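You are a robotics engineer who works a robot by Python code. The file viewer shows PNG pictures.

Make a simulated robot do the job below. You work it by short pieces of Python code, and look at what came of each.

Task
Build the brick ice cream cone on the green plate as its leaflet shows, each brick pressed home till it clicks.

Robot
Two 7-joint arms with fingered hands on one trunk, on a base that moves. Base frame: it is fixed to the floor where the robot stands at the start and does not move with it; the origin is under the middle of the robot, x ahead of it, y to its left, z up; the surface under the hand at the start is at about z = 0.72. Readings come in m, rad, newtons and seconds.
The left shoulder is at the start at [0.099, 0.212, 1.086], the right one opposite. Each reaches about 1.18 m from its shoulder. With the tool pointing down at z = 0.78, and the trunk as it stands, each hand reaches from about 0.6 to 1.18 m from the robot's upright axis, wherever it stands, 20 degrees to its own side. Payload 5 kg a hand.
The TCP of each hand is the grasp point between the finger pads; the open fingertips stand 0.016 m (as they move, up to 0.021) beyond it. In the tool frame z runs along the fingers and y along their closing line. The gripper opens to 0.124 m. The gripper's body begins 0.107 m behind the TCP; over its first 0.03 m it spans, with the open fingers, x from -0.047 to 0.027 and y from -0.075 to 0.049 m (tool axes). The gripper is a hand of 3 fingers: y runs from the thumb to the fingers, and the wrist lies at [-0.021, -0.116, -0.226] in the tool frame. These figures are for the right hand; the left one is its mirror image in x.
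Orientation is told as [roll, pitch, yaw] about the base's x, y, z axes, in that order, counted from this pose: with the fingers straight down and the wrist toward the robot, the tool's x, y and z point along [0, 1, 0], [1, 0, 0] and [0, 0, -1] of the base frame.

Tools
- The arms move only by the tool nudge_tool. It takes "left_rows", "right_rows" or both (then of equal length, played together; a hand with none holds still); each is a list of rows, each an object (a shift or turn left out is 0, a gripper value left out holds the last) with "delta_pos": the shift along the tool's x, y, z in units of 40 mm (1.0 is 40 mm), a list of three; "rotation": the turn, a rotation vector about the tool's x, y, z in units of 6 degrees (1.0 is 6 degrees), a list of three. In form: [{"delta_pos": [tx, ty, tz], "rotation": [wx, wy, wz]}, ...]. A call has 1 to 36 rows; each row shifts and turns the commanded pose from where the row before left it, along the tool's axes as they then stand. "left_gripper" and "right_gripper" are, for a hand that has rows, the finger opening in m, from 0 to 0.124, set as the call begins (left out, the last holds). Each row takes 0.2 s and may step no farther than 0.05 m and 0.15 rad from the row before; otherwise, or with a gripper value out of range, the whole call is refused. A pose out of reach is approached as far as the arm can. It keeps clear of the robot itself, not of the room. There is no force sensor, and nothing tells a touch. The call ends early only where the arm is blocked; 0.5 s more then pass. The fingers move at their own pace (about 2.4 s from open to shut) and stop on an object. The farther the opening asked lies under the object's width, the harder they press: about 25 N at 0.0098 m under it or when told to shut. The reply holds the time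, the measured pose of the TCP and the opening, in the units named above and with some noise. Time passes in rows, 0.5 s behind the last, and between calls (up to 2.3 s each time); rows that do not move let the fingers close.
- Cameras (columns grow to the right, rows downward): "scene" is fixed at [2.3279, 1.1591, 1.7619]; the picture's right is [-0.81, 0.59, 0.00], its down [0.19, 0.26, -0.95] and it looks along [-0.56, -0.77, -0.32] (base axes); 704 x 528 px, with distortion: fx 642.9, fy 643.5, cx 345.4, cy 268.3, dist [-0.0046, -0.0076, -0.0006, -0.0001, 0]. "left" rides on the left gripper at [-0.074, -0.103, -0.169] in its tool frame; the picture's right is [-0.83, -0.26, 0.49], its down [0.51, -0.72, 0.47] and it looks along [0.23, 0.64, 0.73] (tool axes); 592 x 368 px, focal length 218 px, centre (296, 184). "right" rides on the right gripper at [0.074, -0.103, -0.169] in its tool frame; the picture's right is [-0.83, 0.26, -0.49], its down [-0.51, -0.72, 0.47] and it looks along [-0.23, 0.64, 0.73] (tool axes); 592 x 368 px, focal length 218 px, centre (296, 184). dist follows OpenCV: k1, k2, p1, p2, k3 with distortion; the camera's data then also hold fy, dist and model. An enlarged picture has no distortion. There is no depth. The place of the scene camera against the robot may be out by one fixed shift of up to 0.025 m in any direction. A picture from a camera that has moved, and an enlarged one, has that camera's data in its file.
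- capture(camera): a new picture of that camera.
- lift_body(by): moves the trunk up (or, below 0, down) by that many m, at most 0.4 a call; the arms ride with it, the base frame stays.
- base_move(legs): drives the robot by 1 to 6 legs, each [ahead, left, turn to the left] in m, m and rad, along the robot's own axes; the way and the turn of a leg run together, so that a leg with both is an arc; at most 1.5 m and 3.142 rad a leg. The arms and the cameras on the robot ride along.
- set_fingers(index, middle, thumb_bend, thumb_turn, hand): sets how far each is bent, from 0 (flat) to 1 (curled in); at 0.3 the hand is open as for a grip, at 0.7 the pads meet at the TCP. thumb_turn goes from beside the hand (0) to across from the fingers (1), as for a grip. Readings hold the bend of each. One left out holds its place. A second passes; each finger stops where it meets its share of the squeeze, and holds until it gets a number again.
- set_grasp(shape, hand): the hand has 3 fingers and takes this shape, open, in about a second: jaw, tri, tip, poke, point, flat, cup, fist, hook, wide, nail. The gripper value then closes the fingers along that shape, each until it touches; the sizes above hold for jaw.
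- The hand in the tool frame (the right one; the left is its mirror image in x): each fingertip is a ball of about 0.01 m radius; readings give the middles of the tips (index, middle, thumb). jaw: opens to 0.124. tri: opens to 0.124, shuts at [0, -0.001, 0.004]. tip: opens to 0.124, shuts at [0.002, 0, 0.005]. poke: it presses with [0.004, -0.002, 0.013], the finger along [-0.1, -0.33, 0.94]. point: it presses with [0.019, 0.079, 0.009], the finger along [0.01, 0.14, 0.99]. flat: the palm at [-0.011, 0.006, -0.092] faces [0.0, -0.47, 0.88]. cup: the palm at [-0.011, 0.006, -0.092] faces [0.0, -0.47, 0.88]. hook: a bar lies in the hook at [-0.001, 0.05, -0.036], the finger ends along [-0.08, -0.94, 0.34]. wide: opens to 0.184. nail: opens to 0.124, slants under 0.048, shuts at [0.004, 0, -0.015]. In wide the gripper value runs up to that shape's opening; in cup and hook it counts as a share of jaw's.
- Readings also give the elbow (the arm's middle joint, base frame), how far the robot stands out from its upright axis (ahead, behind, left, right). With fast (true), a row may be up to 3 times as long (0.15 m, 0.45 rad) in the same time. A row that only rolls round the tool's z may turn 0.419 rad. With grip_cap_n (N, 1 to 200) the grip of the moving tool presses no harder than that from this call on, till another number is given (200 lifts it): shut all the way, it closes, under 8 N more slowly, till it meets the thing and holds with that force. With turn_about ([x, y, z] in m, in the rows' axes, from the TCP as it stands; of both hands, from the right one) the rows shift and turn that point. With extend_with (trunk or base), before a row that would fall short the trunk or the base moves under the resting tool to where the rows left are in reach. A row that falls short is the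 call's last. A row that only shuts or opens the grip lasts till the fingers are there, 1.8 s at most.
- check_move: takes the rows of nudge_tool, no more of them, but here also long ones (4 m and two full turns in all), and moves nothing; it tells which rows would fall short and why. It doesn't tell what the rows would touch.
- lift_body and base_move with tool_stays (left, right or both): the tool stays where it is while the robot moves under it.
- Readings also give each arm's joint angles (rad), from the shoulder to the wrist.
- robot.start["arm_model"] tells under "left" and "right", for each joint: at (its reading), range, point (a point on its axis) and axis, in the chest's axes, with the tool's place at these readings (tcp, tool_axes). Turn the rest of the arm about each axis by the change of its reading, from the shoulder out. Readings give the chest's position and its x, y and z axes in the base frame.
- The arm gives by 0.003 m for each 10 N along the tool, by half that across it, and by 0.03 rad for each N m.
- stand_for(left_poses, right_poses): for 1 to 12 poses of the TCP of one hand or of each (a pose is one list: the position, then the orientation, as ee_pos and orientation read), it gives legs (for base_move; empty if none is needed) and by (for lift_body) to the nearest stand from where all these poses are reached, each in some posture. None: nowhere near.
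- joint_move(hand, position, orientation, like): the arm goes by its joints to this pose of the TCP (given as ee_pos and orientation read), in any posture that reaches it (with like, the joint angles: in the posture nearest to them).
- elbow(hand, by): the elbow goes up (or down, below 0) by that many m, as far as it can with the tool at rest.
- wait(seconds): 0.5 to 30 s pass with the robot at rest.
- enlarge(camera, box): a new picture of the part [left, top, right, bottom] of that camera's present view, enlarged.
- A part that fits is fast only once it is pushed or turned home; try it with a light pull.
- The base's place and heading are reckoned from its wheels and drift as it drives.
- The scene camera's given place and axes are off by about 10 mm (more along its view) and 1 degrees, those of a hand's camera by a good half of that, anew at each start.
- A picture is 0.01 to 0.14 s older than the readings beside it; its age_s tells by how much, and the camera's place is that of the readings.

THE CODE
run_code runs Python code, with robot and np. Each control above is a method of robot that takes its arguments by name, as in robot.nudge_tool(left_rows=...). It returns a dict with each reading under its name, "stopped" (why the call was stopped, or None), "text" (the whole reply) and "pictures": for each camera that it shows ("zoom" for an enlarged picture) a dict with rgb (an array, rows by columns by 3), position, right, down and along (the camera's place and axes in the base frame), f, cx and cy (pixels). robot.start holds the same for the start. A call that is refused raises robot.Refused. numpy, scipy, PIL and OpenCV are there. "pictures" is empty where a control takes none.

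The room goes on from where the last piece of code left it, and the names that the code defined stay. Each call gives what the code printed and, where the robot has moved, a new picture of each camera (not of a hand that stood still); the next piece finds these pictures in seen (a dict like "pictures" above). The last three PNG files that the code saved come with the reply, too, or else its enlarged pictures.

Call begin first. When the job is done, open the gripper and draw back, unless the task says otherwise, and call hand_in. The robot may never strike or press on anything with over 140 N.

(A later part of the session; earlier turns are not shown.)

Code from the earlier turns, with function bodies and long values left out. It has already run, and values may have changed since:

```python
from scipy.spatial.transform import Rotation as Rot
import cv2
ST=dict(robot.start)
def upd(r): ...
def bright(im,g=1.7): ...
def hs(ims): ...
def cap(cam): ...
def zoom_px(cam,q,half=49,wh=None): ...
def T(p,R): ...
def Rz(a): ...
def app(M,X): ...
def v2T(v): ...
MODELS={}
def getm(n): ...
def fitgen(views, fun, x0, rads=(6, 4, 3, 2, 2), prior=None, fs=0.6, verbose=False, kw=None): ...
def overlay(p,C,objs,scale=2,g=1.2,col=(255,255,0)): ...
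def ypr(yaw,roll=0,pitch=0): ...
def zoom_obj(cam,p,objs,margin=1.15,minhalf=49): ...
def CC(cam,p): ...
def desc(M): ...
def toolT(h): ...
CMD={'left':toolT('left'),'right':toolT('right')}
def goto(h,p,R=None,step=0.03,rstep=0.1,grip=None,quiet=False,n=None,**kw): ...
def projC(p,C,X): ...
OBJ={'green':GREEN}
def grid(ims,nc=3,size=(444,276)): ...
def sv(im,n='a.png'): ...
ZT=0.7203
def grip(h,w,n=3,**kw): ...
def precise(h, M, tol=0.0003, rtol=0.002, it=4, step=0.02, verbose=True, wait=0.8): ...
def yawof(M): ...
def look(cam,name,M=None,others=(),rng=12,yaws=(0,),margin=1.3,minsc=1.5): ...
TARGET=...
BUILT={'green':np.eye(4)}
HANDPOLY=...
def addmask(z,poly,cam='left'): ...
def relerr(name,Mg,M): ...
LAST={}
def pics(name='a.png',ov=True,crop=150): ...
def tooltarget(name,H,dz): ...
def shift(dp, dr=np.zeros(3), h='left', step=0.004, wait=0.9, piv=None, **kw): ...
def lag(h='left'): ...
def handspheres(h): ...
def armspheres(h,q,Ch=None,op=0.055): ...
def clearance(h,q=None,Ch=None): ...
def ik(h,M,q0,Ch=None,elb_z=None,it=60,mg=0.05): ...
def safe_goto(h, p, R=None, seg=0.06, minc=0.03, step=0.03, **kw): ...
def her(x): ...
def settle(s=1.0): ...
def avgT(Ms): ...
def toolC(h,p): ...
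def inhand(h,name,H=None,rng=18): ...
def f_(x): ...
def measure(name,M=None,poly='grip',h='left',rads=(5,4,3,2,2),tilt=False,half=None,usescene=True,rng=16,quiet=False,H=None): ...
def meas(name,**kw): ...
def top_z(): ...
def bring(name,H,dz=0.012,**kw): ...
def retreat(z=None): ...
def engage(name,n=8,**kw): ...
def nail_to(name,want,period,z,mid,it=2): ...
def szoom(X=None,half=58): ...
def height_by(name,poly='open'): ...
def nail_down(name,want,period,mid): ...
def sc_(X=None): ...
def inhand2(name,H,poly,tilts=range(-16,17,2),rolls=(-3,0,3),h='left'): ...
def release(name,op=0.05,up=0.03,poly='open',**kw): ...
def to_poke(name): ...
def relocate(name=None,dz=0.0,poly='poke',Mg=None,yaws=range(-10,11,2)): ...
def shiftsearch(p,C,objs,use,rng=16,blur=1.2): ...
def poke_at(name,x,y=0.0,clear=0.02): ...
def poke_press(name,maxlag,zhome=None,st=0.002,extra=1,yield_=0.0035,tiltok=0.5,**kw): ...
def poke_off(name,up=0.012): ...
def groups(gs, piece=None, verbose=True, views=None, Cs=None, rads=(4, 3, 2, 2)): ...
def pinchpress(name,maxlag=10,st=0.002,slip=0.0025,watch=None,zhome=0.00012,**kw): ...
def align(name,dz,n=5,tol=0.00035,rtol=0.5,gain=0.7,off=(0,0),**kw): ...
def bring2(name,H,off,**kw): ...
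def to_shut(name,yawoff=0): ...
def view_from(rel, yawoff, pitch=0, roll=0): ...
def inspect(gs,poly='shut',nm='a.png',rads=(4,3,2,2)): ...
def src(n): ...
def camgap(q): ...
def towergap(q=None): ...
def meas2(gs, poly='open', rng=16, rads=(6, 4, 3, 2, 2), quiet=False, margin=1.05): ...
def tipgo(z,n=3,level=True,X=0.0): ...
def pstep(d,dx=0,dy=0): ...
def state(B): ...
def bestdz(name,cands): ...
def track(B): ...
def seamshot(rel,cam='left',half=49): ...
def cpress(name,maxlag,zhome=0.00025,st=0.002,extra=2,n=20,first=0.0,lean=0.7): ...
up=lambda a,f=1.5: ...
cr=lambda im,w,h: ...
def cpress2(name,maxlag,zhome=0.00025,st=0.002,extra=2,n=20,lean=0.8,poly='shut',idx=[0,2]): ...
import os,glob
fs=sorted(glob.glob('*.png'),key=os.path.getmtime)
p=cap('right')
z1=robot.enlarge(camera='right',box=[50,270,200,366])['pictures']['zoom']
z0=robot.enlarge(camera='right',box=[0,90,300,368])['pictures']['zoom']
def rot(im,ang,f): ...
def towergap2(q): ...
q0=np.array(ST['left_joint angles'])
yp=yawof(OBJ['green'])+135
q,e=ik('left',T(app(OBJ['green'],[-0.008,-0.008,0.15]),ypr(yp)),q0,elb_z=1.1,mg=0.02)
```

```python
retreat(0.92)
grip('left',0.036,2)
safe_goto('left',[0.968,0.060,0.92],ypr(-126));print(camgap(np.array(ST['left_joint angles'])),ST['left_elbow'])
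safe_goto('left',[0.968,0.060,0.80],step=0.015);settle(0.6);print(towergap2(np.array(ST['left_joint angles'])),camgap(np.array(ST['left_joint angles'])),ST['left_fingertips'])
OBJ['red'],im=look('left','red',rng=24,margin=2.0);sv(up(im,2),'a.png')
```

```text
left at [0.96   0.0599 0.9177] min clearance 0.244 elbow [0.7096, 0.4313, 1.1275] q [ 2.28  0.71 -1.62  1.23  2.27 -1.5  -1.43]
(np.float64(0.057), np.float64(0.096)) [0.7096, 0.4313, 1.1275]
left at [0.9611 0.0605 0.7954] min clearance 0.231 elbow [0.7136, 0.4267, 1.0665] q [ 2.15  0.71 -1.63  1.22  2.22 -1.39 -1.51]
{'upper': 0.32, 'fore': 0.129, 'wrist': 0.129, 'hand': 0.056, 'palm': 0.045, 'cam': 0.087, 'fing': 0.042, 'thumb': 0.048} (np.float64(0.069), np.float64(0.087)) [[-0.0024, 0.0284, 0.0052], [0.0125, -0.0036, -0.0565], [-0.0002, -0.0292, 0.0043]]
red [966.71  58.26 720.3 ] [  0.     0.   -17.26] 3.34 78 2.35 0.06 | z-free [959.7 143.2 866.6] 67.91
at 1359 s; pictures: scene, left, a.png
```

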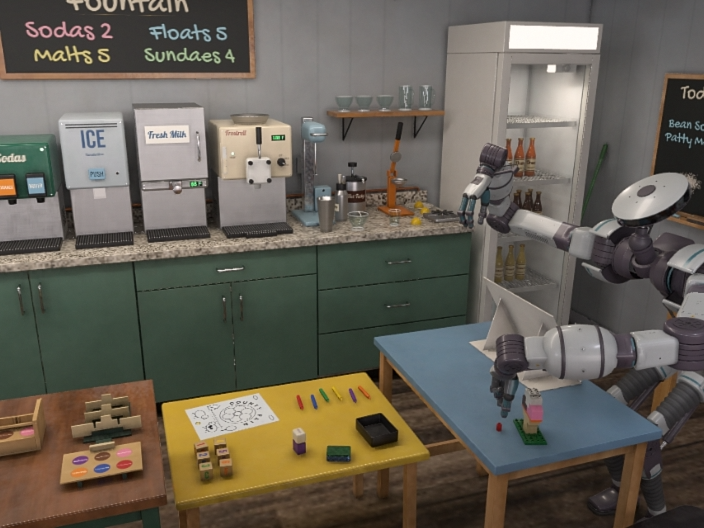

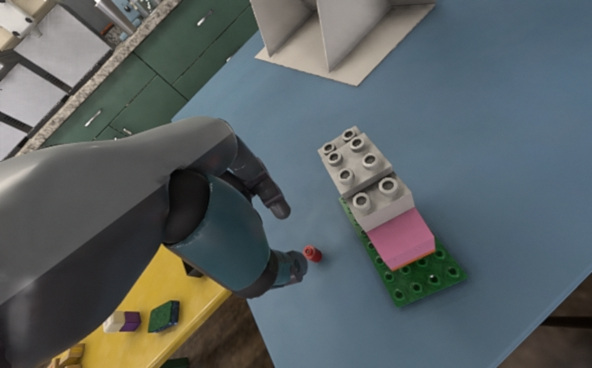

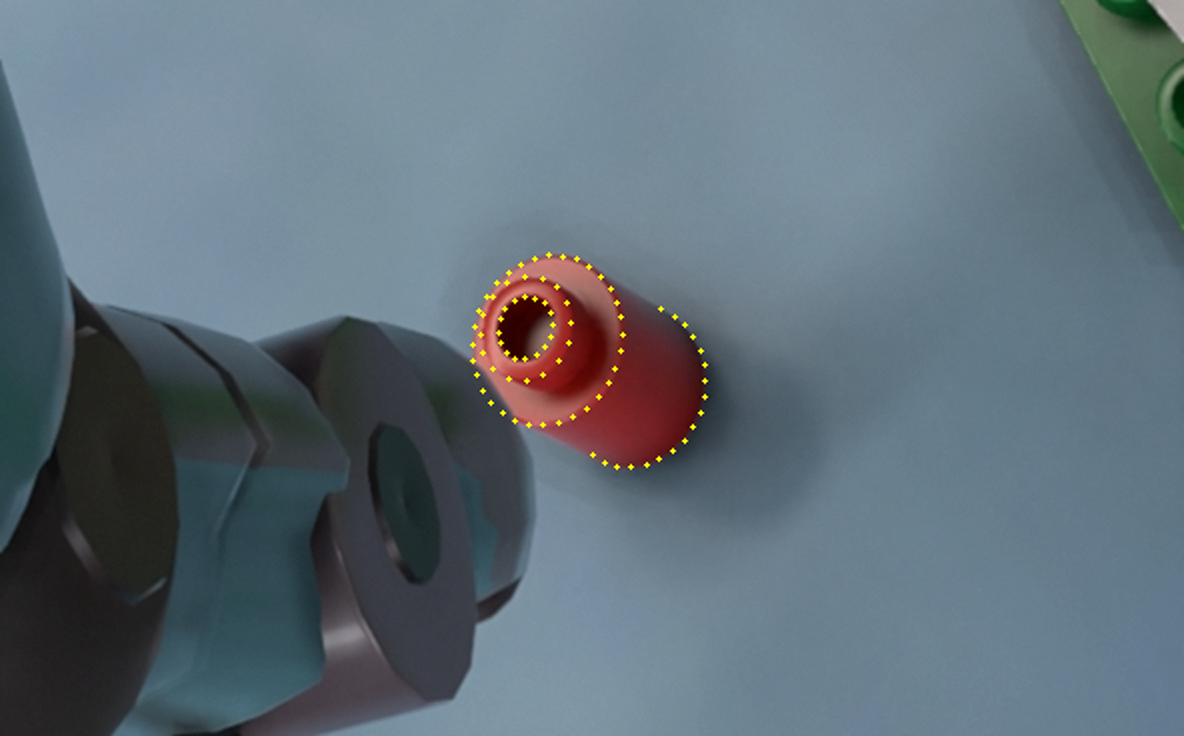

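```python
def fitred(M,poly,free='xy',rng=16,scene=False,name='red'):
    p=cap('left');Tl=toolC('left',p);z=zoom_obj('left',p,[(name,M)],1.3);C=CC('left',z);addmask(z,HANDPOLY[poly])
    s_,sc,d=shiftsearch(z,C,[(name,M)],[0],rng)
    if free=='xy': a=M[:3,3]-C[:3,3];d=d-a*d[2]/a[2]
    M1=T(d,np.eye(3))@M;c=app(M1,[0,0,0.013])
    sg={'xy':[0.003,0.003,1e-5,1e-5,1e-5],'xyz':[0.003,0.003,0.003,1e-5,1e-5],'all':[0.002,0.002,0.002,0.1,0.1]}[free];sg=np.array(sg)
    def mk(x): return T(c+x[:3],np.eye(3))@T([0,0,0],Rot.from_rotvec([x[3],x[4],0]).as_matrix())@T(-c,np.eye(3))@M1
    x,info=fitgen([z],lambda x:([C],[[(name,mk(x),True)]],None),np.zeros(5),(6,4,3,2,2),prior=lambda x:x/sg*0.7)
    M2=mk(x);H=np.linalg.inv(Tl)@M2
    print(name,desc(M2),'sc',round(sc,2),len(info['r']),round(np.median(np.abs(info['r'])),2),'| in tool',(H[:3,3]*1000).round(2),'axis',np.degrees(H[:2,2]).round(1))
    return M2,H,overlay(z,C,[(name,M2)],1)
OBJ['red']=T(OBJ['red'][:3,3],Rz(np.radians(-126-90)))
OBJ['red'],H,im=fitred(OBJ['red'],'tip');ims=[im]
R=ypr(-126);toff=np.array([-0.0013,0.001,0])
r=upd(robot.elbow(hand='left',by=0.05));print(ST['left_elbow'])
for z,it in((0.045,1),(0.0185,2)):
    precise('left',T(np.r_[OBJ['red'][:2,3],ZT+z]-R@toff,R),it=it,step=0.008,verbose=False,wait=0.6)
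    OBJ['red'],H,im=fitred(OBJ['red'],'tip');ims.append(im);print(towergap2(np.array(ST['left_joint angles'])))
sv(grid(ims,2),'a.png')
```

```text
red [966.85  58.25 720.3 ] [ -0.   0. 144.] sc 3.21 71 0.7 | in tool [ 4.14 -1.13 76.45] axis [0.4 0. ]
[0.7149, 0.4225, 1.1137]
red [966.71  58.93 720.3 ] [ -0.   0. 144.] sc 3.34 74 0.52 | in tool [-2.57  0.92 47.71] axis [-0.2  0.1]
{'upper': 0.32, 'fore': 0.112, 'wrist': 0.111, 'hand': 0.047, 'palm': 0.045, 'cam': 0.062, 'fing': 0.047, 'thumb': 0.054}
red [967.71  60.12 720.3 ] [ -0.   0. 144.] sc 3.36 67 0.55 | in tool [-1.58  1.66 17.99] axis [ 0.2 -0. ]
{'upper': 0.312, 'fore': 0.089, 'wrist': 0.088, 'hand': 0.036, 'palm': 0.04, 'cam': 0.041, 'fing': 0.032, 'thumb': 0.041}
at 1365 s; pictures: scene, left, a.png
```

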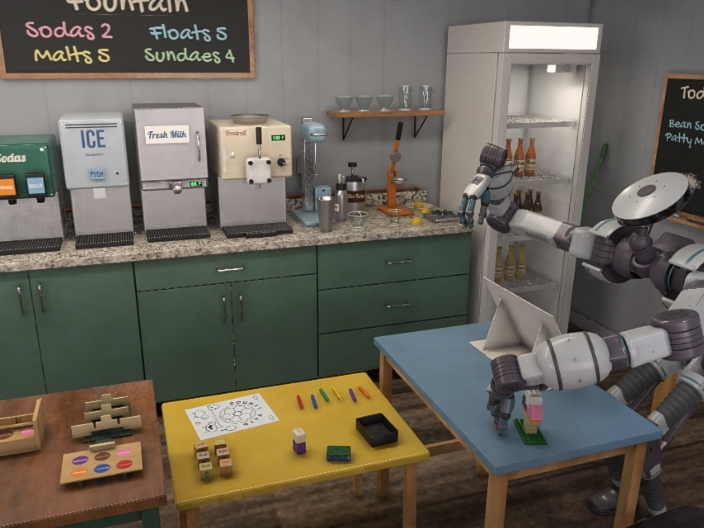

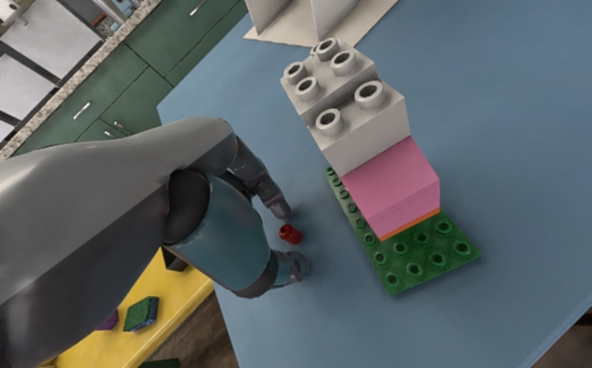

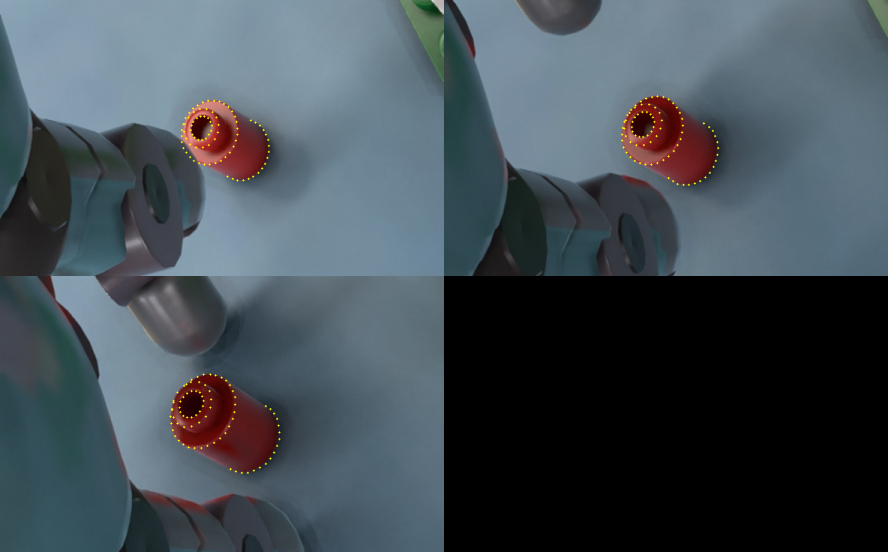

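```python
grip('left',0.019,4);settle(0.5);M,H,im0=fitred(OBJ['red'],'shut');print(ST['left_fingertips'])
grip('left',0.009,4);settle(0.6);M,H,im1=fitred(M,'shut','all');print(ST['left_opening'],ST['left_fingertips'])
goto('left',CMD['left'][:3,3]+[0,0,0.012],step=0.004,quiet=True);settle(0.8)
M,H,im2=fitred(toolT('left')@H,'shut','all');print(ST['left_opening'],ST['left_fingertips'])
ps=cap('scene');b=zoom_px('scene',projC(ps,CC('scene',ps),M[:3,3][None])[0],58)['rgb']
sv(grid([im0,im1,im2,up(cr(b,148,92),2)],2),'a.png')
```

```text
numpy/_core/fromnumeric.py:3860: RuntimeWarning: Mean of empty slice.
  return _methods._mean(a, axis=axis, dtype=dtype,
numpy/_core/_methods.py:144: RuntimeWarning: invalid value encountered in scalar divide
  ret = ret.dtype.type(ret / rcount)
code12:120: RuntimeWarning: Mean of empty slice.
  return x,dict(n=len(r),med=float(np.median(abs(r))),inl=float((abs(r)<0.8).mean()),sd=np.sqrt(np.diag(cov))*0.5,data=data,r=r)
red [967.71  60.12 720.3 ] [ -0.   0. 144.] sc 0 0 nan | in tool [-1.64  1.59 17.98] axis [ 0.2 -0. ]
[[-0.0026, 0.0192, 0.0064], [0.0125, -0.0036, -0.0565], [-0.0006, -0.0204, 0.0042]]
red [967.71  60.12 720.3 ] [ -0.   0. 144.] sc 0 0 nan | in tool [-1.64  1.59 17.98] axis [ 0.2 -0. ]
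0.012 [[-0.0036, 0.015, 0.0048], [0.013, -0.0033, -0.0707], [-0.0001, -0.0156, 0.0032]]
red [965.64  58.64 732.31] [ -0.04   0.13 143.9 ] sc 0 0 nan | in tool [-2.66  4.01 18.36] axis [0.2 0.1]
0.0118 [[-0.0036, 0.015, 0.0048], [0.013, -0.0033, -0.0707], [-0.0001, -0.0156, 0.0032]]
at 1371 s; pictures: scene, left, a.png
```

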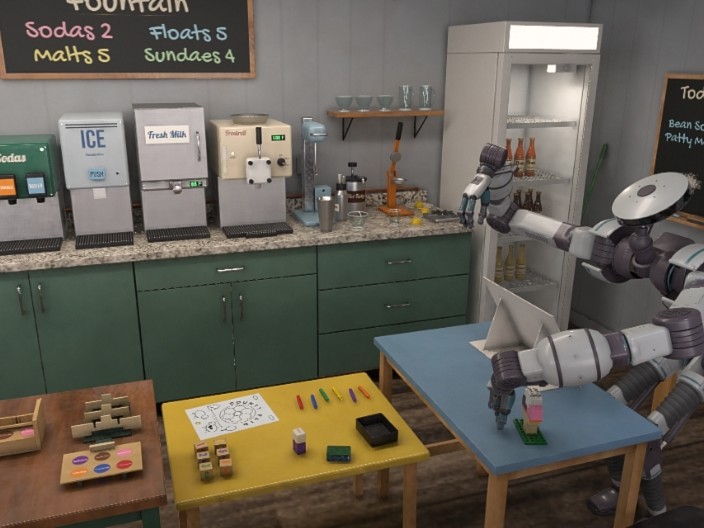

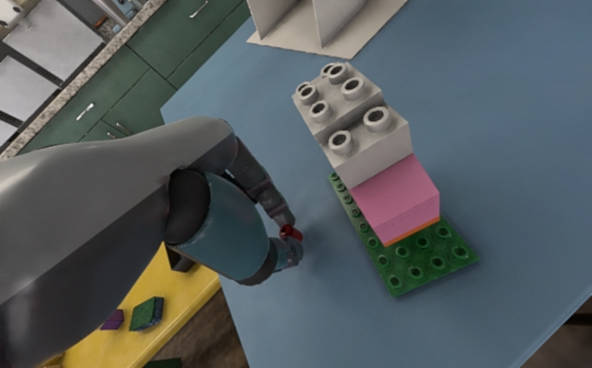

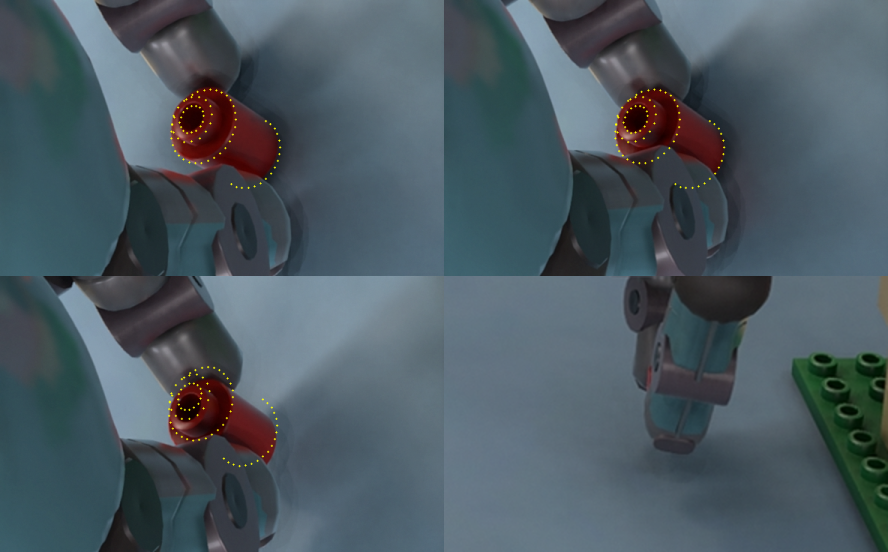

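```python
z=robot.enlarge(camera='left',box=[240,200,339,262])['pictures']['zoom'];im=up(np.asarray(z['rgb']).astype(np.uint8),2).copy();print(im.shape,z['f'],z['cx'],z['cy'])
HANDPOLY['red']=np.array([[0,155],[150,131],[190,113],[227,117],[243,136],[272,153],[282,176],[292,200],[297,218],[294,222.5],[288,222.5],[282,223],[277,218],[269,222],[270,235],[279,239.5],[284,237.5],[290,236.5],[296,238.5],[301,243.5],[305,250],[304,262],[296,270],[276,277],[256,290],[235,287],[170,251],[122,293],[44,368],[0,368]],float)
q=HANDPOLY['red'];q=np.c_[(q[:,0]-296)/217.6*z['f']+z['cx'],(q[:,1]-184)/217.6*z['f']+z['cy']]*2
cv2.polylines(im,[q.round().astype(np.int32)],True,(0,255,0),1)
H0=np.linalg.inv(toolT('left'))@T(toolT('left')[:3,3],np.eye(3));H0[:3,3]=[-0.0016,0.0012,0.018]
M,H,im2=fitred(toolT('left')@H0,'red','all',rng=12)
sv(hs([im,up(im2,2)[:im.shape[0],250:950]]) if im.shape[0]<=736 else im,'a.png');sv(up(im2,2),'b.png')
```

```text
(736, 1184, 3) 1291.7 334.6 -95.0
red [967.74  58.28 729.31] [ 2.2  -0.01 -0.  ] sc 3.04 62 0.59 | in tool [-0.77  3.05 21.37] axis [1.6 1.9]
at 1371 s; pictures: a.png, b.png
```

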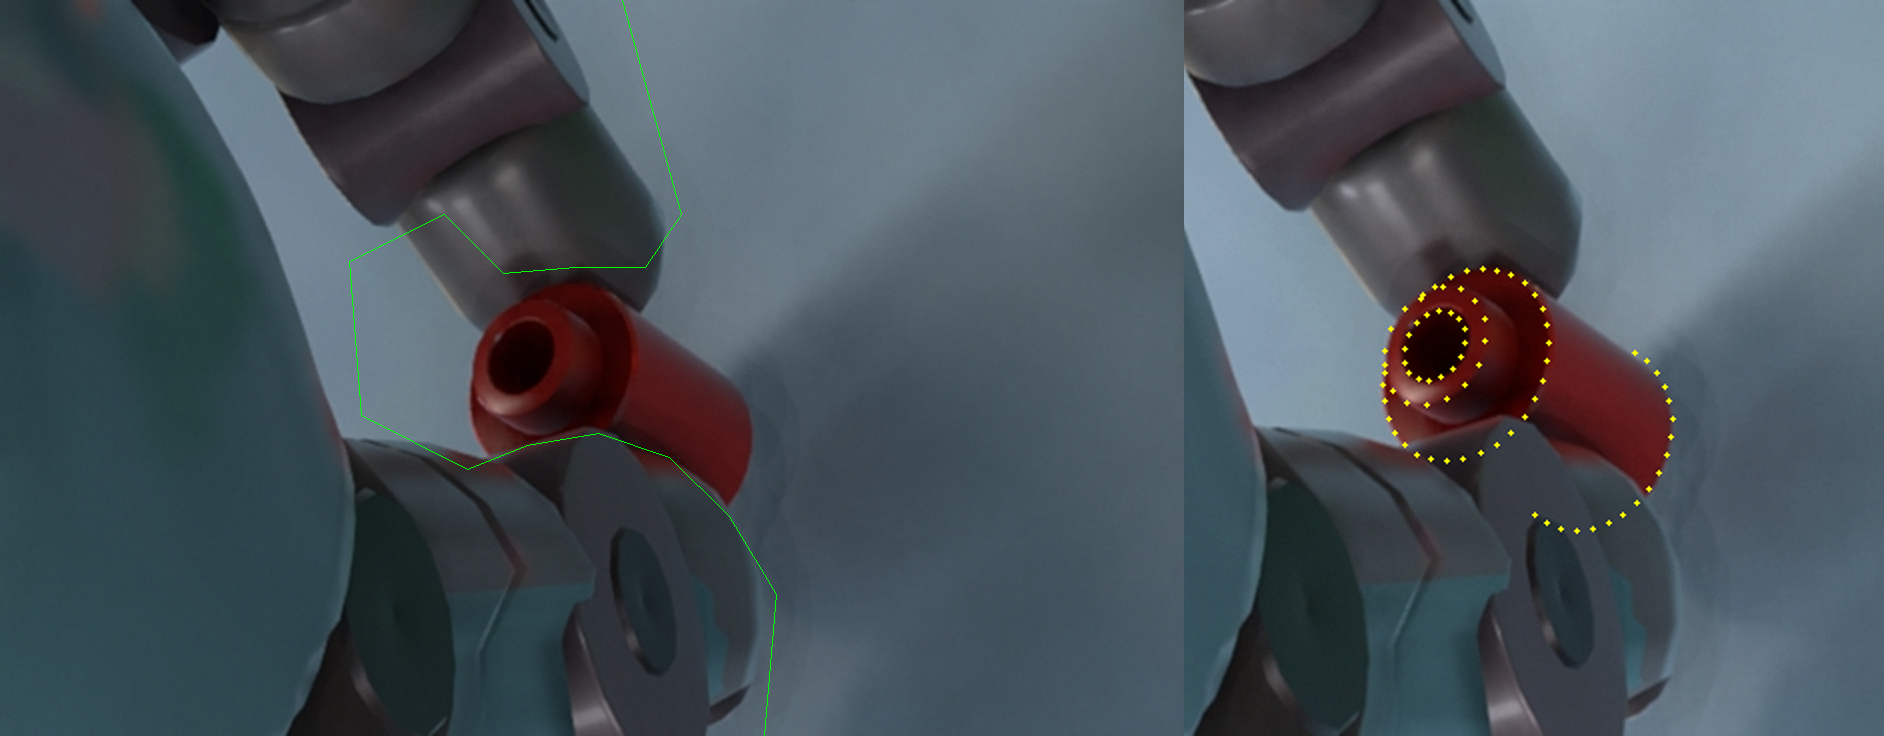

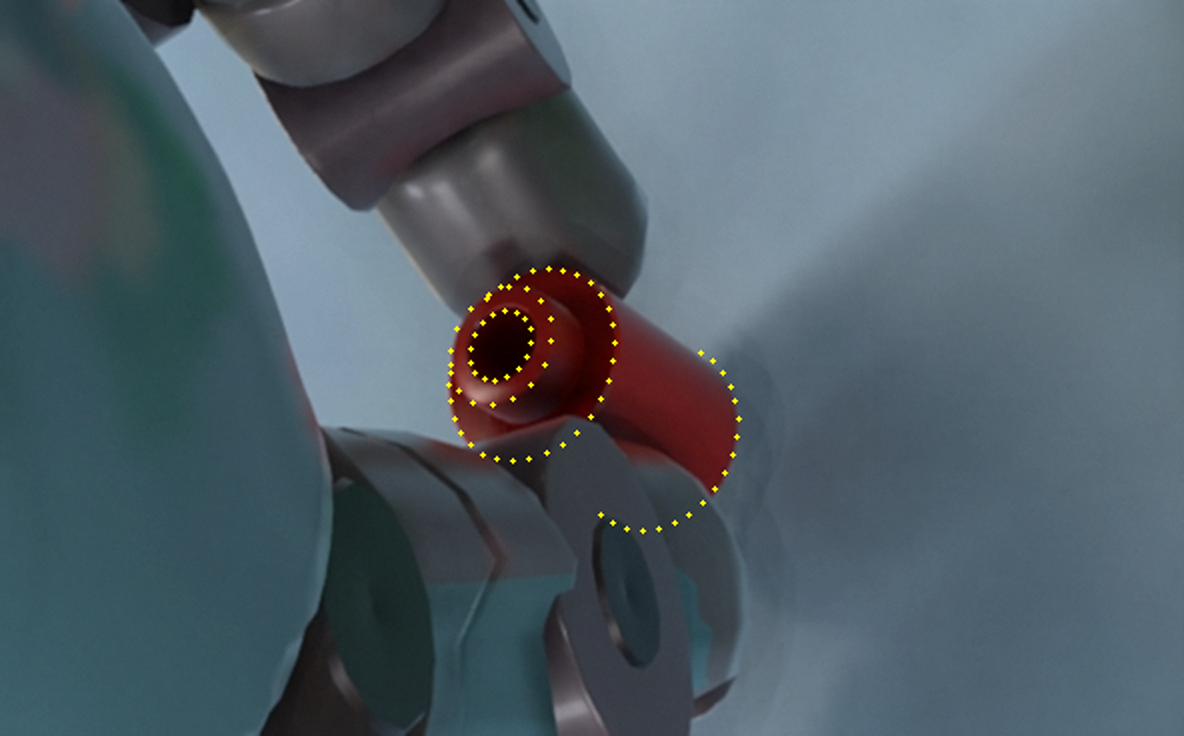

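```python
p=CMD['left'][:3,3].copy()
safe_goto('left',[p[0],p[1],0.91],step=0.012)
yp=yawof(OBJ['green'])+135;Rp=ypr(yp)
Mt=OBJ['green']@TARGET['red'];Hr=T([-0.0016,0.0014,0.018],Rp.T@Mt[:3,:3])
Tt=tooltarget('red',Hr,0.03);print(desc(Tt))
safe_goto('left',[Tt[0,3],Tt[1,3],0.91],Tt[:3,:3],step=0.015);settle(0.6)
precise('left',tooltarget('red',Hr,0.022),it=1,step=0.008,verbose=False)
dp,dr=measure('red',H=Hr,poly='red');pics();print(ST['left_opening'],ST['left_elbow'])
```

```text
left at [0.9679 0.0594 0.9065] min clearance 0.251 elbow [0.7092, 0.4202, 1.1575] q [ 2.41  0.69 -1.85  1.2   2.42 -1.43 -1.51]
[902.55 134.4  902.03] [180.     0.    99.08]
left at [0.8966 0.1366 0.9073] min clearance 0.151 elbow [0.6285, 0.5536, 1.1988] q [ 2.65  0.98 -2.01  2.08  1.1  -1.37  1.59]
red err [ 2.37  0.29 21.48] deg [ 0.43 -1.53 -0.26] | H [-2.8  0.3 17. ] | plate [905.8 121.7] -125.9  | lag [-3.2  6.7  3.4] | sc 3.2 3.1 Hs:1603/0.38 Hp:62/0.47 Ss:1938/0.43 Sp:27/0.77
0.0134 [0.6321, 0.5477, 1.191]
at 1382 s; pictures: scene, left, a.png
```

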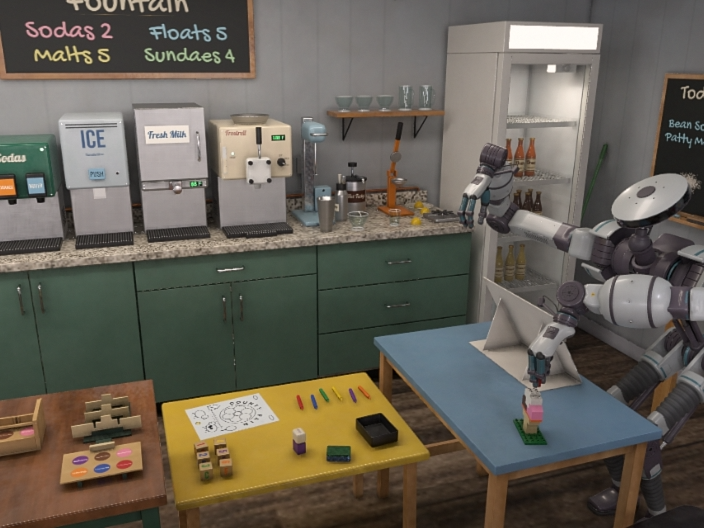

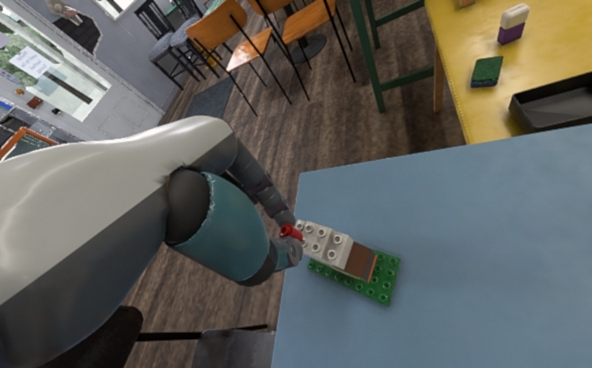

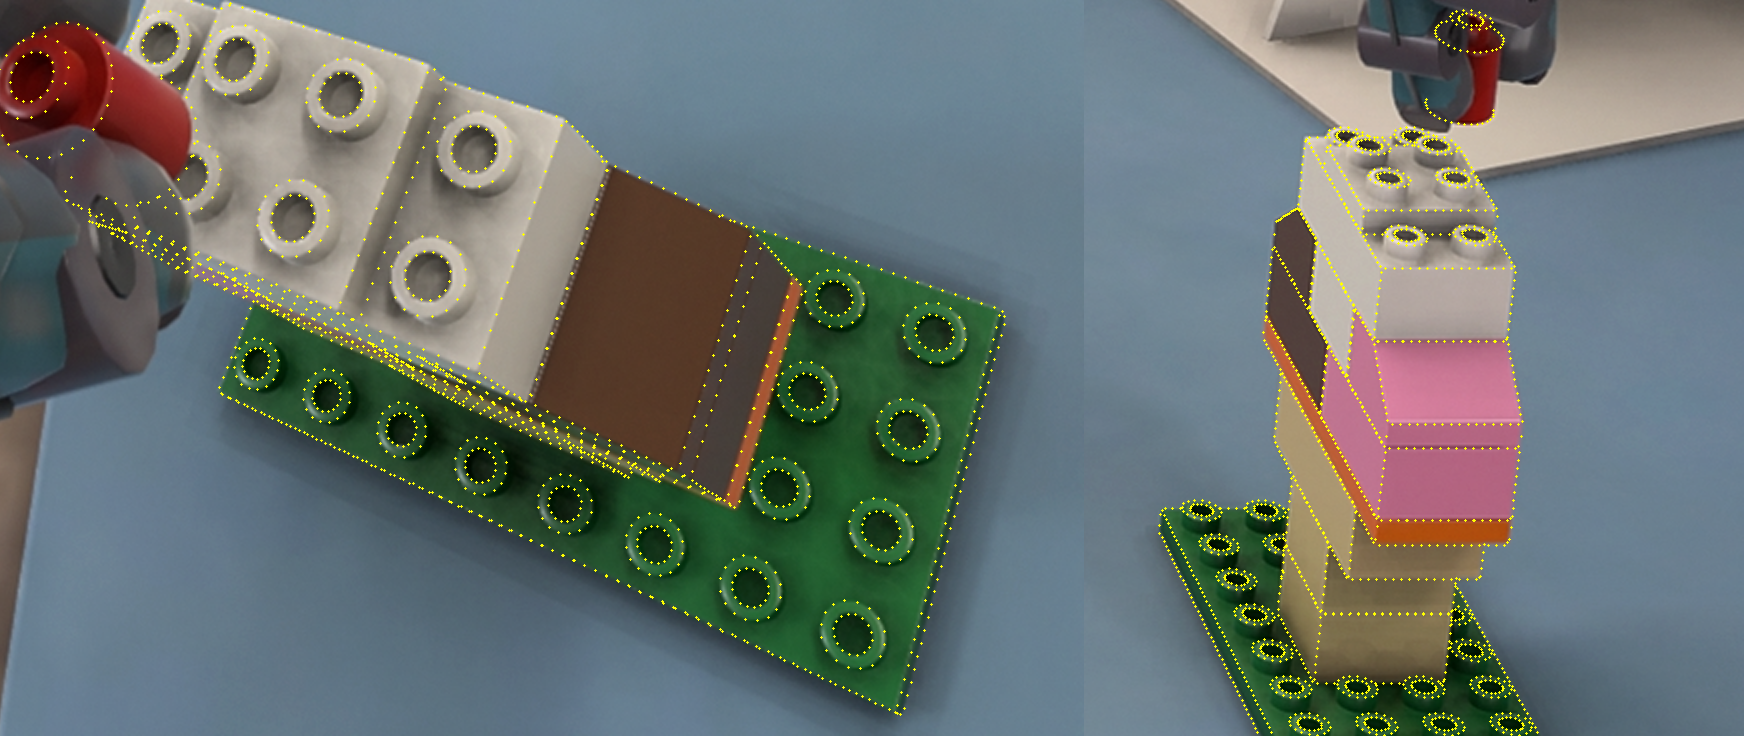

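```python
RG={'poly':'red'}
print(align('red',0.013,n=2,tol=0.0007,rtol=1.5,**RG))
print(align('red',0.0068,n=4,tol=0.0004,rtol=1.5,**RG))
def redpics(nm='a.png',ov=True):
    M=LAST['M'];o=LAST['objs'];ims=[]
    c=app(M,[0,0,0.006])
    p=cap('left');C=LAST['D']@CC('left',p);z=zoom_px('left',projC(p,C,c[None])[0],49);ims.append(overlay(z,LAST['D']@CC('left',z),o if ov else [],2)[118:618,330:880])
    ps=cap('scene');z=zoom_px('scene',projC(ps,CC('scene',ps),c[None])[0],58);im=overlay(z,CC('scene',z),o if ov else [],4);h_,w_=im.shape[:2];ims.append(im[h_//2-250:h_//2+250,w_//2-280:w_//2+280])
    b=seamshot(app(np.linalg.inv(OBJ['green']),c),'right');ims.append(up(cr(b,75,62),4.04)[:500])
    sv(hs(ims),nm)
redpics();redpics('b.png',False)
```

```text
red err [ 1.85  0.99 13.5 ] deg [ 0.56 -0.69 -0.27] | H [-3.5  0.1 16.9] | plate [905.8 121.8] -125.92  | lag [-3.8  5.7  2.5] | sc 3.2 3.2 Hs:1592/0.39 Hp:55/0.36 Ss:1884/0.42 Sp:26/0.31
red err [ 0.25  1.13 11.56] deg [0.91 0.1  0.11] | H [-3.7  0.6 17.8] | plate [905.9 121.8] -125.92  | lag [-3.1  5.6  3.4] | sc 3.0 3.0 Hs:1648/0.40 Hp:54/0.42 Ss:1868/0.42 Sp:34/0.45
False
red err [-0.39  0.25  7.17] deg [-1.14  0.5  -1.4 ] | H [-2.9  0.7 17.7] | plate [905.7 121.6] -125.92  | lag [-2.6  4.9  4.2] | sc 3.4 3.0 Hs:1624/0.44 Hp:58/0.43 Ss:1821/0.40 Sp:35/1.02
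True
at 1387 s; pictures: scene, left, a.png, b.png
```

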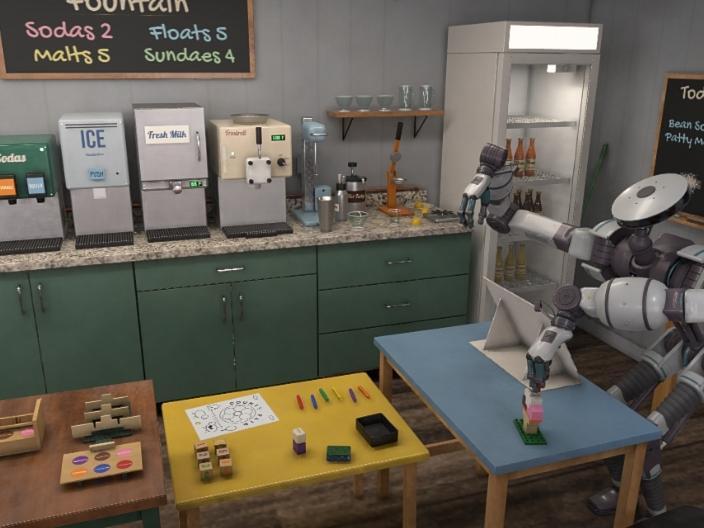

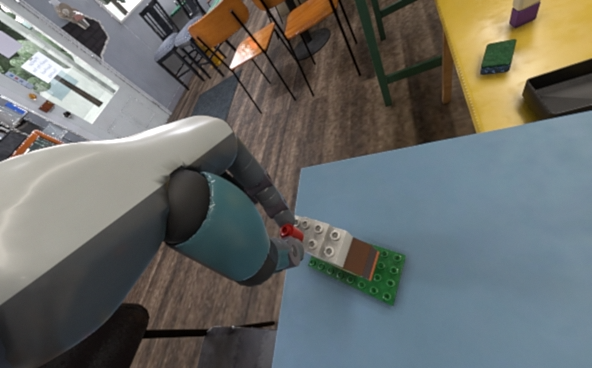

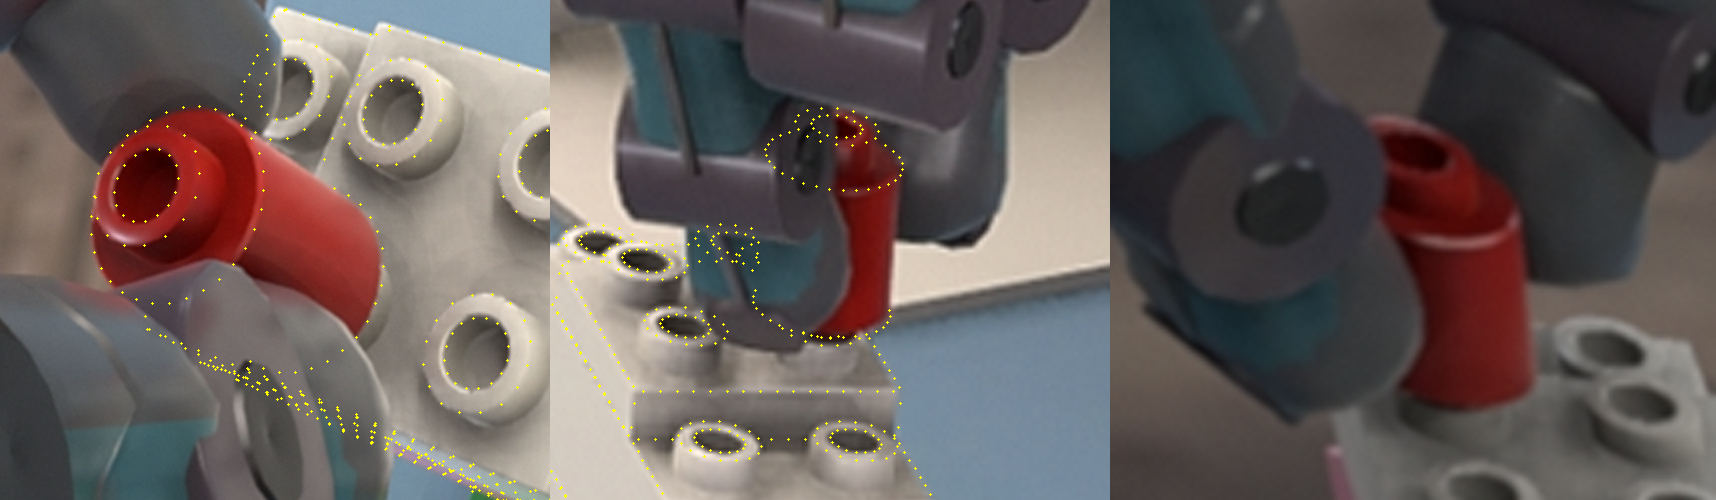

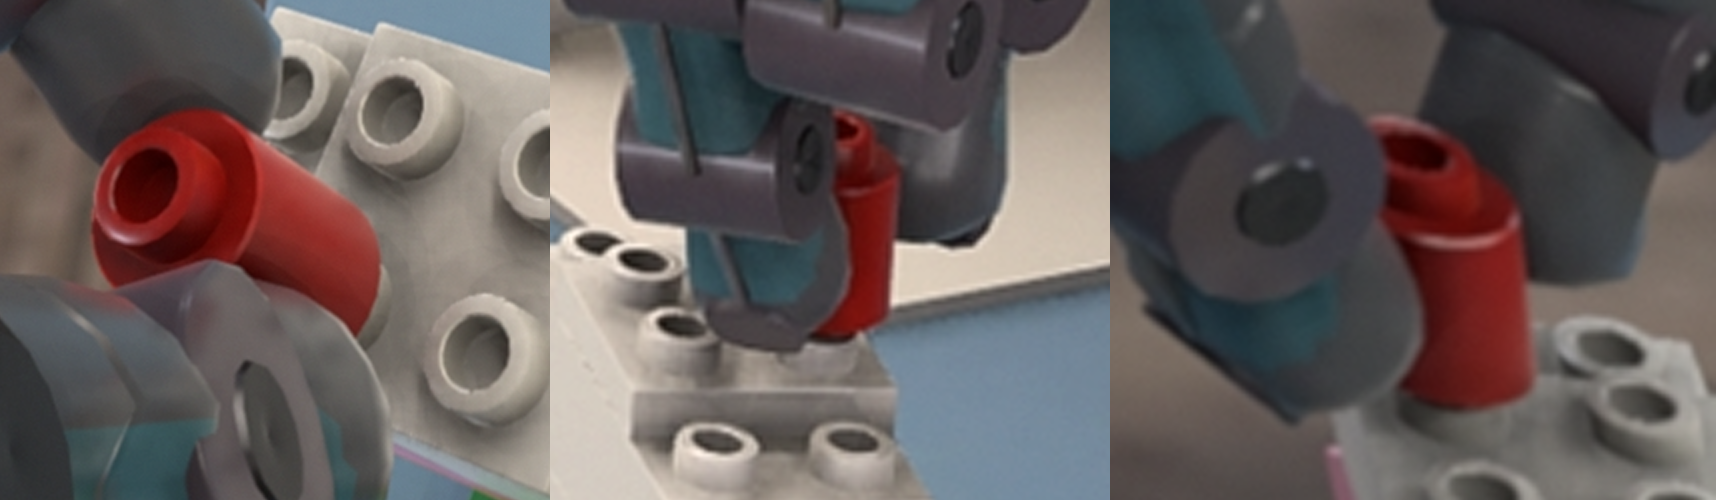

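```python
def redmask(z,d=2):
    a=np.asarray(z['rgb']).astype(float);m=((a[...,0]>1.9*a[...,1])&(a[...,0]>1.9*a[...,2])&(a[...,0]>22)).astype(np.uint8)
    return cv2.dilate(m,np.ones((2*d+1,2*d+1),np.uint8))
def redfit(M0,poly='red',nm=None,quiet=False,Rr=0.0077):
    Mg=OBJ['green'];top=[(n,Mg@BUILT[n]) for n in('whiteP','white24','pinkS','brownS','white22')];c=app(Mg,[-0.004,-0.004,0.135]);V=[]
    for cam in('left','scene','right'):
        p=cap(cam);z=zoom_px(cam,projC(p,CC(cam,p),c[None])[0]+([10,0] if cam=='left' else 0),{'left':56,'scene':58,'right':49}[cam]);C=CC(cam,z)
        if cam=='left': addmask(z,HANDPOLY[poly]);Tl=toolC('left',p)
        else:
            sp=handspheres('left');X=app(toolT('left'),sp[:,:3]);z['mask']=np.zeros(z['rgb'].shape[:2],np.uint8)
        s,sc,d=shiftsearch(z,C,top,range(2),{'left':16,'scene':8,'right':45}[cam]);C=T(-d,np.eye(3))@C
        if cam!='left':
            q=projC(z,C,X);dd=(X-C[:3,3])@C[:3,2]
            for qq,d_,r in zip(q,dd,sp[:,3]): cv2.circle(z['mask'],(int(qq[0]),int(qq[1])),int(r*1.1*z['f']/d_),1,-1)
        m0=z['mask'].copy();z['mask']=np.maximum(m0,redmask(z,3));piv=T(c,np.eye(3));pivi=np.linalg.inv(piv);sg=np.r_[[0.0015]*3,[0.006 if cam=='left' else 0.003]*3]
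        o=[(n,m,n in('whiteP','white24') or cam=='left') for n,m in top]
        x,info=fitgen([z],lambda x:([piv@v2T(x)@pivi@C],[o],None),np.zeros(6),(4,3,2,2),prior=lambda x:x/sg*0.7);C2=piv@v2T(x)@pivi@C
        if cam=='left': Tl=C2@np.linalg.inv(CC('left',z))@Tl
        z=dict(z);z['mask']=(1-redmask(z,2)).astype(np.uint8)
        if cam=='left': z['mask']=np.maximum(z['mask'],cv2.dilate(m0,np.ones((3,3),np.uint8)))
        # the model with this view's outlines
        m=dict(getm('red'));v=app(np.linalg.inv(M0),C2[:3,3]);u=np.array([-v[1],v[0],0]);u/=np.linalg.norm(u);zz=np.linspace(0.001,0.018,14)
        Pn=np.vstack([s_*Rr*u+zz[:,None]*[0,0,1] for s_ in(1,-1)]);m.update(P=np.vstack([m['P'],Pn]),T=np.vstack([m['T'],np.tile([0,0,1.],(28,1))]),K=np.r_[m['K'],[2]*28]);MODELS['red_'+cam]=m
        V.append((cam,z,C2,sc,info['med']))
    cc=app(M0,[0,0,0.01]);sg=np.array([0.002]*3+[0.06]*2)
    mk=lambda x: T(cc+x[:3],Rot.from_rotvec([x[3],x[4],0]).as_matrix())@T(-cc,np.eye(3))@M0
    x,info=fitgen([v[1] for v in V],lambda x:([v[2] for v in V],[[('red_'+v[0],mk(x),True),(top[0][0],top[0][1],False)] for v in V],None),np.zeros(5),(8,5,4,3,2,2),prior=lambda x:x/sg*0.7)
    M=mk(x);dp,dr=relerr('red',Mg,M);dr[2]=0;H=np.linalg.inv(Tl)@M;LAST.update(M=M,H=H,dp=dp,dr=dr,tool=Tl)
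    if not quiet: print('red',(dp*1000).round(2),np.degrees(dr[:2]).round(1),'H',(H[:3,3]*1000).round(1),'lag',lag(),[(v[0],round(v[3],1),round(v[4],2),len(d[3])) for v,d in zip(V,info['data'])],round(info['med'],2))
    if nm:
        ims=[]
        for (cam,z,C,_,_),f in zip(V,(2,4,4)):
            im=overlay(z,C,top[:2]+[('red_'+cam,M)],f);q=(projC(z,C,app(M,[[0,0,0.007]]))[0]*f).astype(int);im=np.pad(im,((300,300),(300,300),(0,0)));ims.append(im[q[1]+50:q[1]+550,q[0]+20:q[0]+580])
        sv(hs(ims),nm)
    return dp,dr
dp,dr=redfit(LAST['M'],nm='a.png');dp,dr=redfit(LAST['M'],nm='a.png')
```

```text
red [ 0.61 -0.04  7.3 ] [-1.3 -2.2] H [-3.6 -0.3 17.1] lag [-2.6  4.9  4.2] [('left', np.float64(2.8), 0.4, 55), ('scene', np.float64(1.3), 0.5, 55), ('right', np.float64(2.0), 0.4, 51)] 0.44
red [ 0.65 -0.04  7.31] [-1.3 -2.2] H [-3.7 -0.4 17.1] lag [-2.6  4.9  4.2] [('left', np.float64(2.8), 0.39, 53), ('scene', np.float64(1.3), 0.49, 54), ('right', np.float64(2.0), 0.38, 51)] 0.44
at 1387 s; pictures: a.png
```

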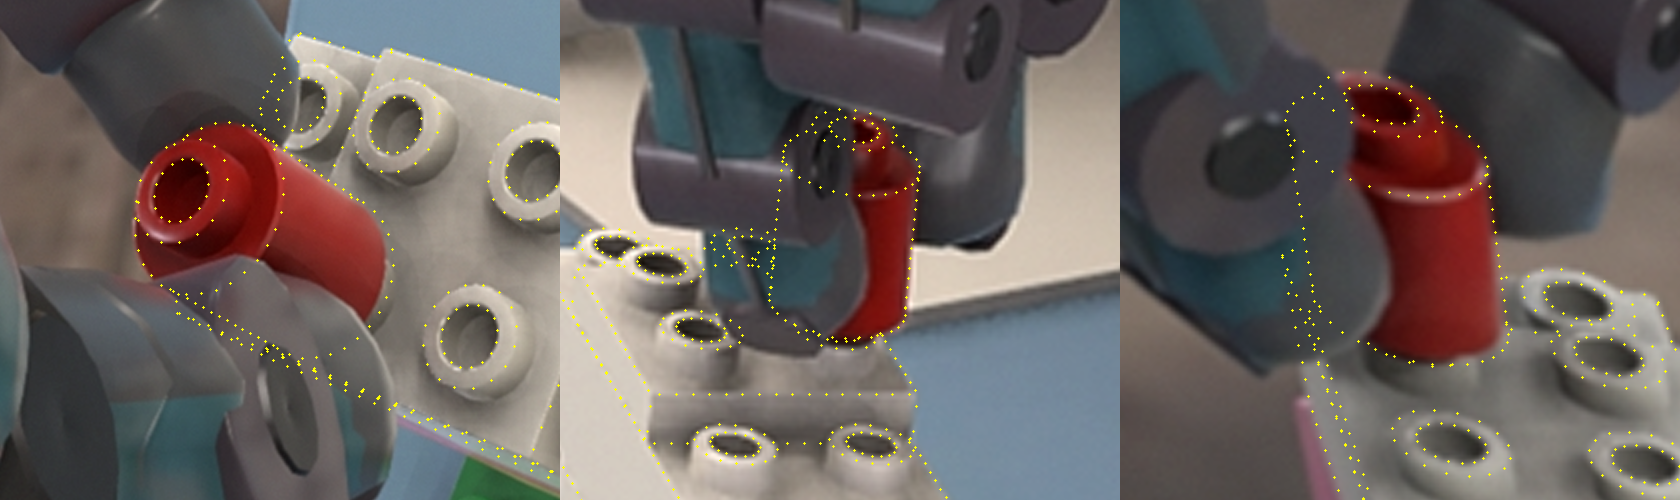

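```python
LAST['lag0']=lag()[2]
def rstep(d,dr=(0,0,0)):
    H=LAST['H'].copy();t0_=toolT('left');M=LAST['M'];shift(d,np.radians(dr),step=0.001,wait=0.8);return redfit(toolT('left')@np.linalg.inv(t0_)@M,nm='a.png')
dp,dr=rstep([-0.0004,0.0001,-0.0015],(1.0,1.5,0))
for i in range(5):
    if dp[2]<0.0036 or lag()[2]<LAST['lag0']-3: break
    e=dp[:2]-[0.0002,0]
    if np.abs(e).max()>0.0006 and dp[2]>0.0047: dp,dr=rstep([-e[0]*0.7,-e[1]*0.7,0])
    else: dp,dr=rstep([-e[0]*0.5,-e[1]*0.5,-0.0014])
```

```text
red [-0.07 -1.13  5.91] [-1.  -1.1] H [-3.5 -0.6 17.1] lag [-2.   6.2  3.6] [('left', np.float64(2.6), 0.38, 53), ('scene', np.float64(1.2), 0.49, 54), ('right', np.float64(2.1), 0.4, 48)] 0.42
red [-0.2   0.33  5.81] [ 0.1 -0.2] H [-3.7 -0.1 17.2] lag [-1.8  5.9  2.2] [('left', np.float64(2.8), 0.37, 54), ('scene', np.float64(1.1), 0.51, 54), ('right', np.float64(2.0), 0.4, 52)] 0.43
red [-0.07  0.42  4.63] [1.6 0.7] H [-3.5  0.6 17.1] lag [-3.1  5.8  2.4] [('left', np.float64(2.9), 0.38, 52), ('scene', np.float64(1.0), 0.54, 56), ('right', np.float64(1.9), 0.4, 49)] 0.44
red [0.59 0.19 3.51] [1.3 0.6] H [-3.8  0.4 16.6] lag [-1.9  4.8  2.8] [('left', np.float64(2.7), 0.37, 54), ('scene', np.float64(1.0), 0.58, 55), ('right', np.float64(2.0), 0.4, 48)] 0.4
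at 1394 s; pictures: scene, left, a.png
```

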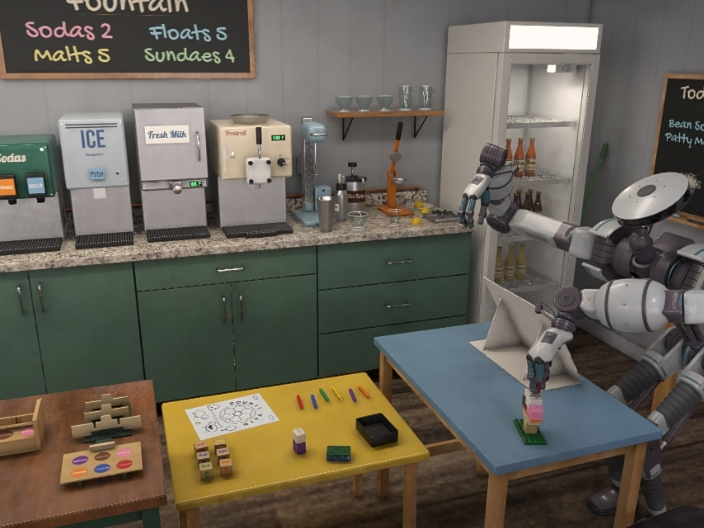

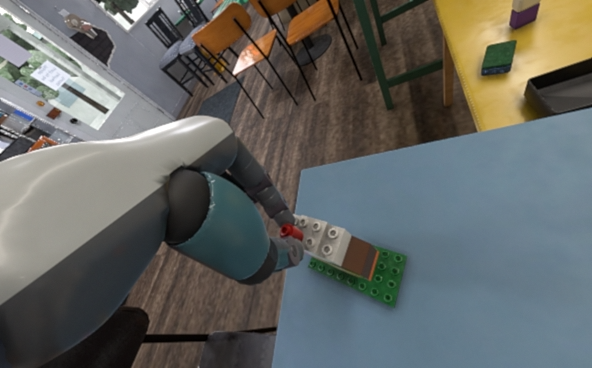

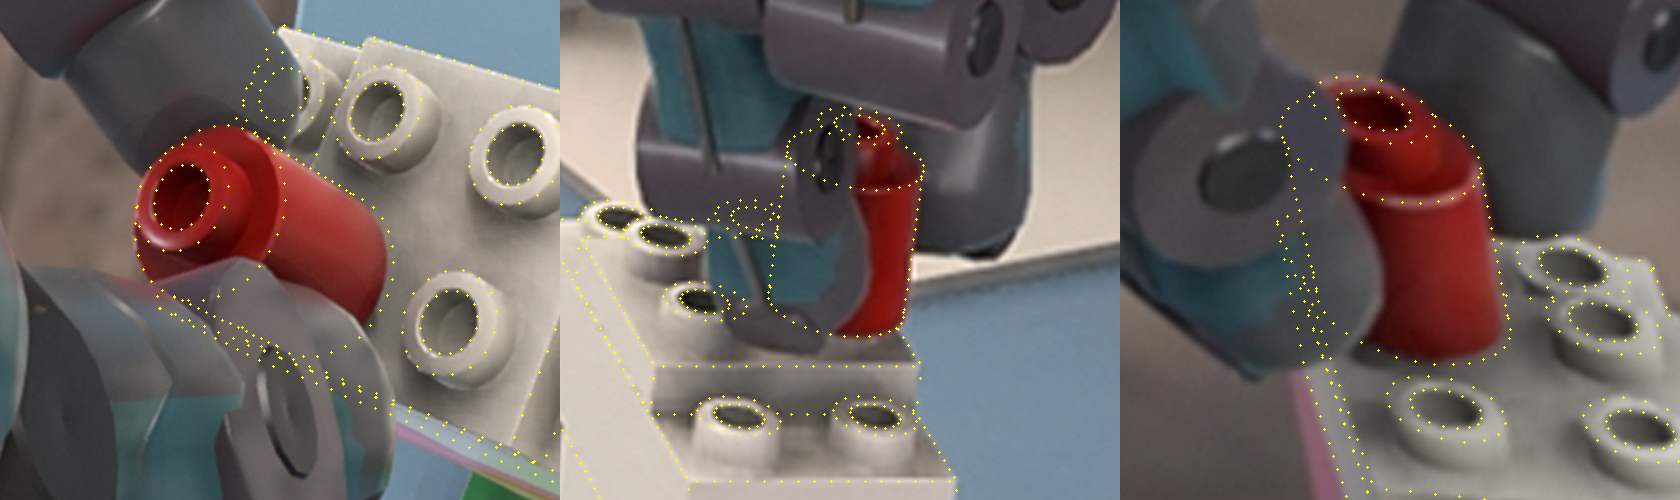

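```python
for i in range(6):
    dp,dr=rstep([0,0,-0.0014])
    if lag()[2]<-2.5 or LAST['H'][2,3]<0.0145 or np.degrees(np.abs(dr).max())>6: break
    if dp[2]<0.0003 and lag()[2]<0: break
redpics('b.png',False) if False else None
```

```text
red [0.87 0.16 3.2 ] [0.6 0.2] H [-3.9  0.  16.1] lag [-2.8  6.5  1.8] [('left', np.float64(2.8), 0.4, 54), ('scene', np.float64(1.0), 0.62, 49), ('right', np.float64(1.9), 0.44, 50)] 0.32
red [0.54 0.18 2.18] [ 0.5 -1.7] H [-4.4 -0.1 16. ] lag [-2.5  7.2  2.5] [('left', np.float64(2.9), 0.37, 54), ('scene', np.float64(1.0), 0.59, 52), ('right', np.float64(1.8), 0.41, 50)] 0.4
red [0.32 0.2  0.91] [-0.2 -2.3] H [-4.1  0.3 16.6] lag [-3.   5.7  0.8] [('left', np.float64(2.7), 0.36, 31), ('scene', np.float64(1.0), 0.55, 51), ('right', np.float64(1.9), 0.43, 41)] 0.69
red [ 0.29  0.26 -0.02] [ 1.  -0.9] H [-3.9  0.6 16. ] lag [-2.1  6.4  2.6] [('left', np.float64(2.8), 0.37, 53), ('scene', np.float64(0.9), 0.5, 40), ('right', np.float64(1.8), 0.45, 47)] 0.33
red [ 1.51 -0.14 -0.95] [ 0.2 -1.5] H [-4.9 -0.8 13.8] lag [-2.2  5.9  4.4] [('left', np.float64(2.6), 0.37, 26), ('scene', np.float64(0.6), 0.46, 21), ('right', np.float64(1.8), 0.4, 34)] 0.4
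at 1402 s; pictures: scene, left, a.png
```

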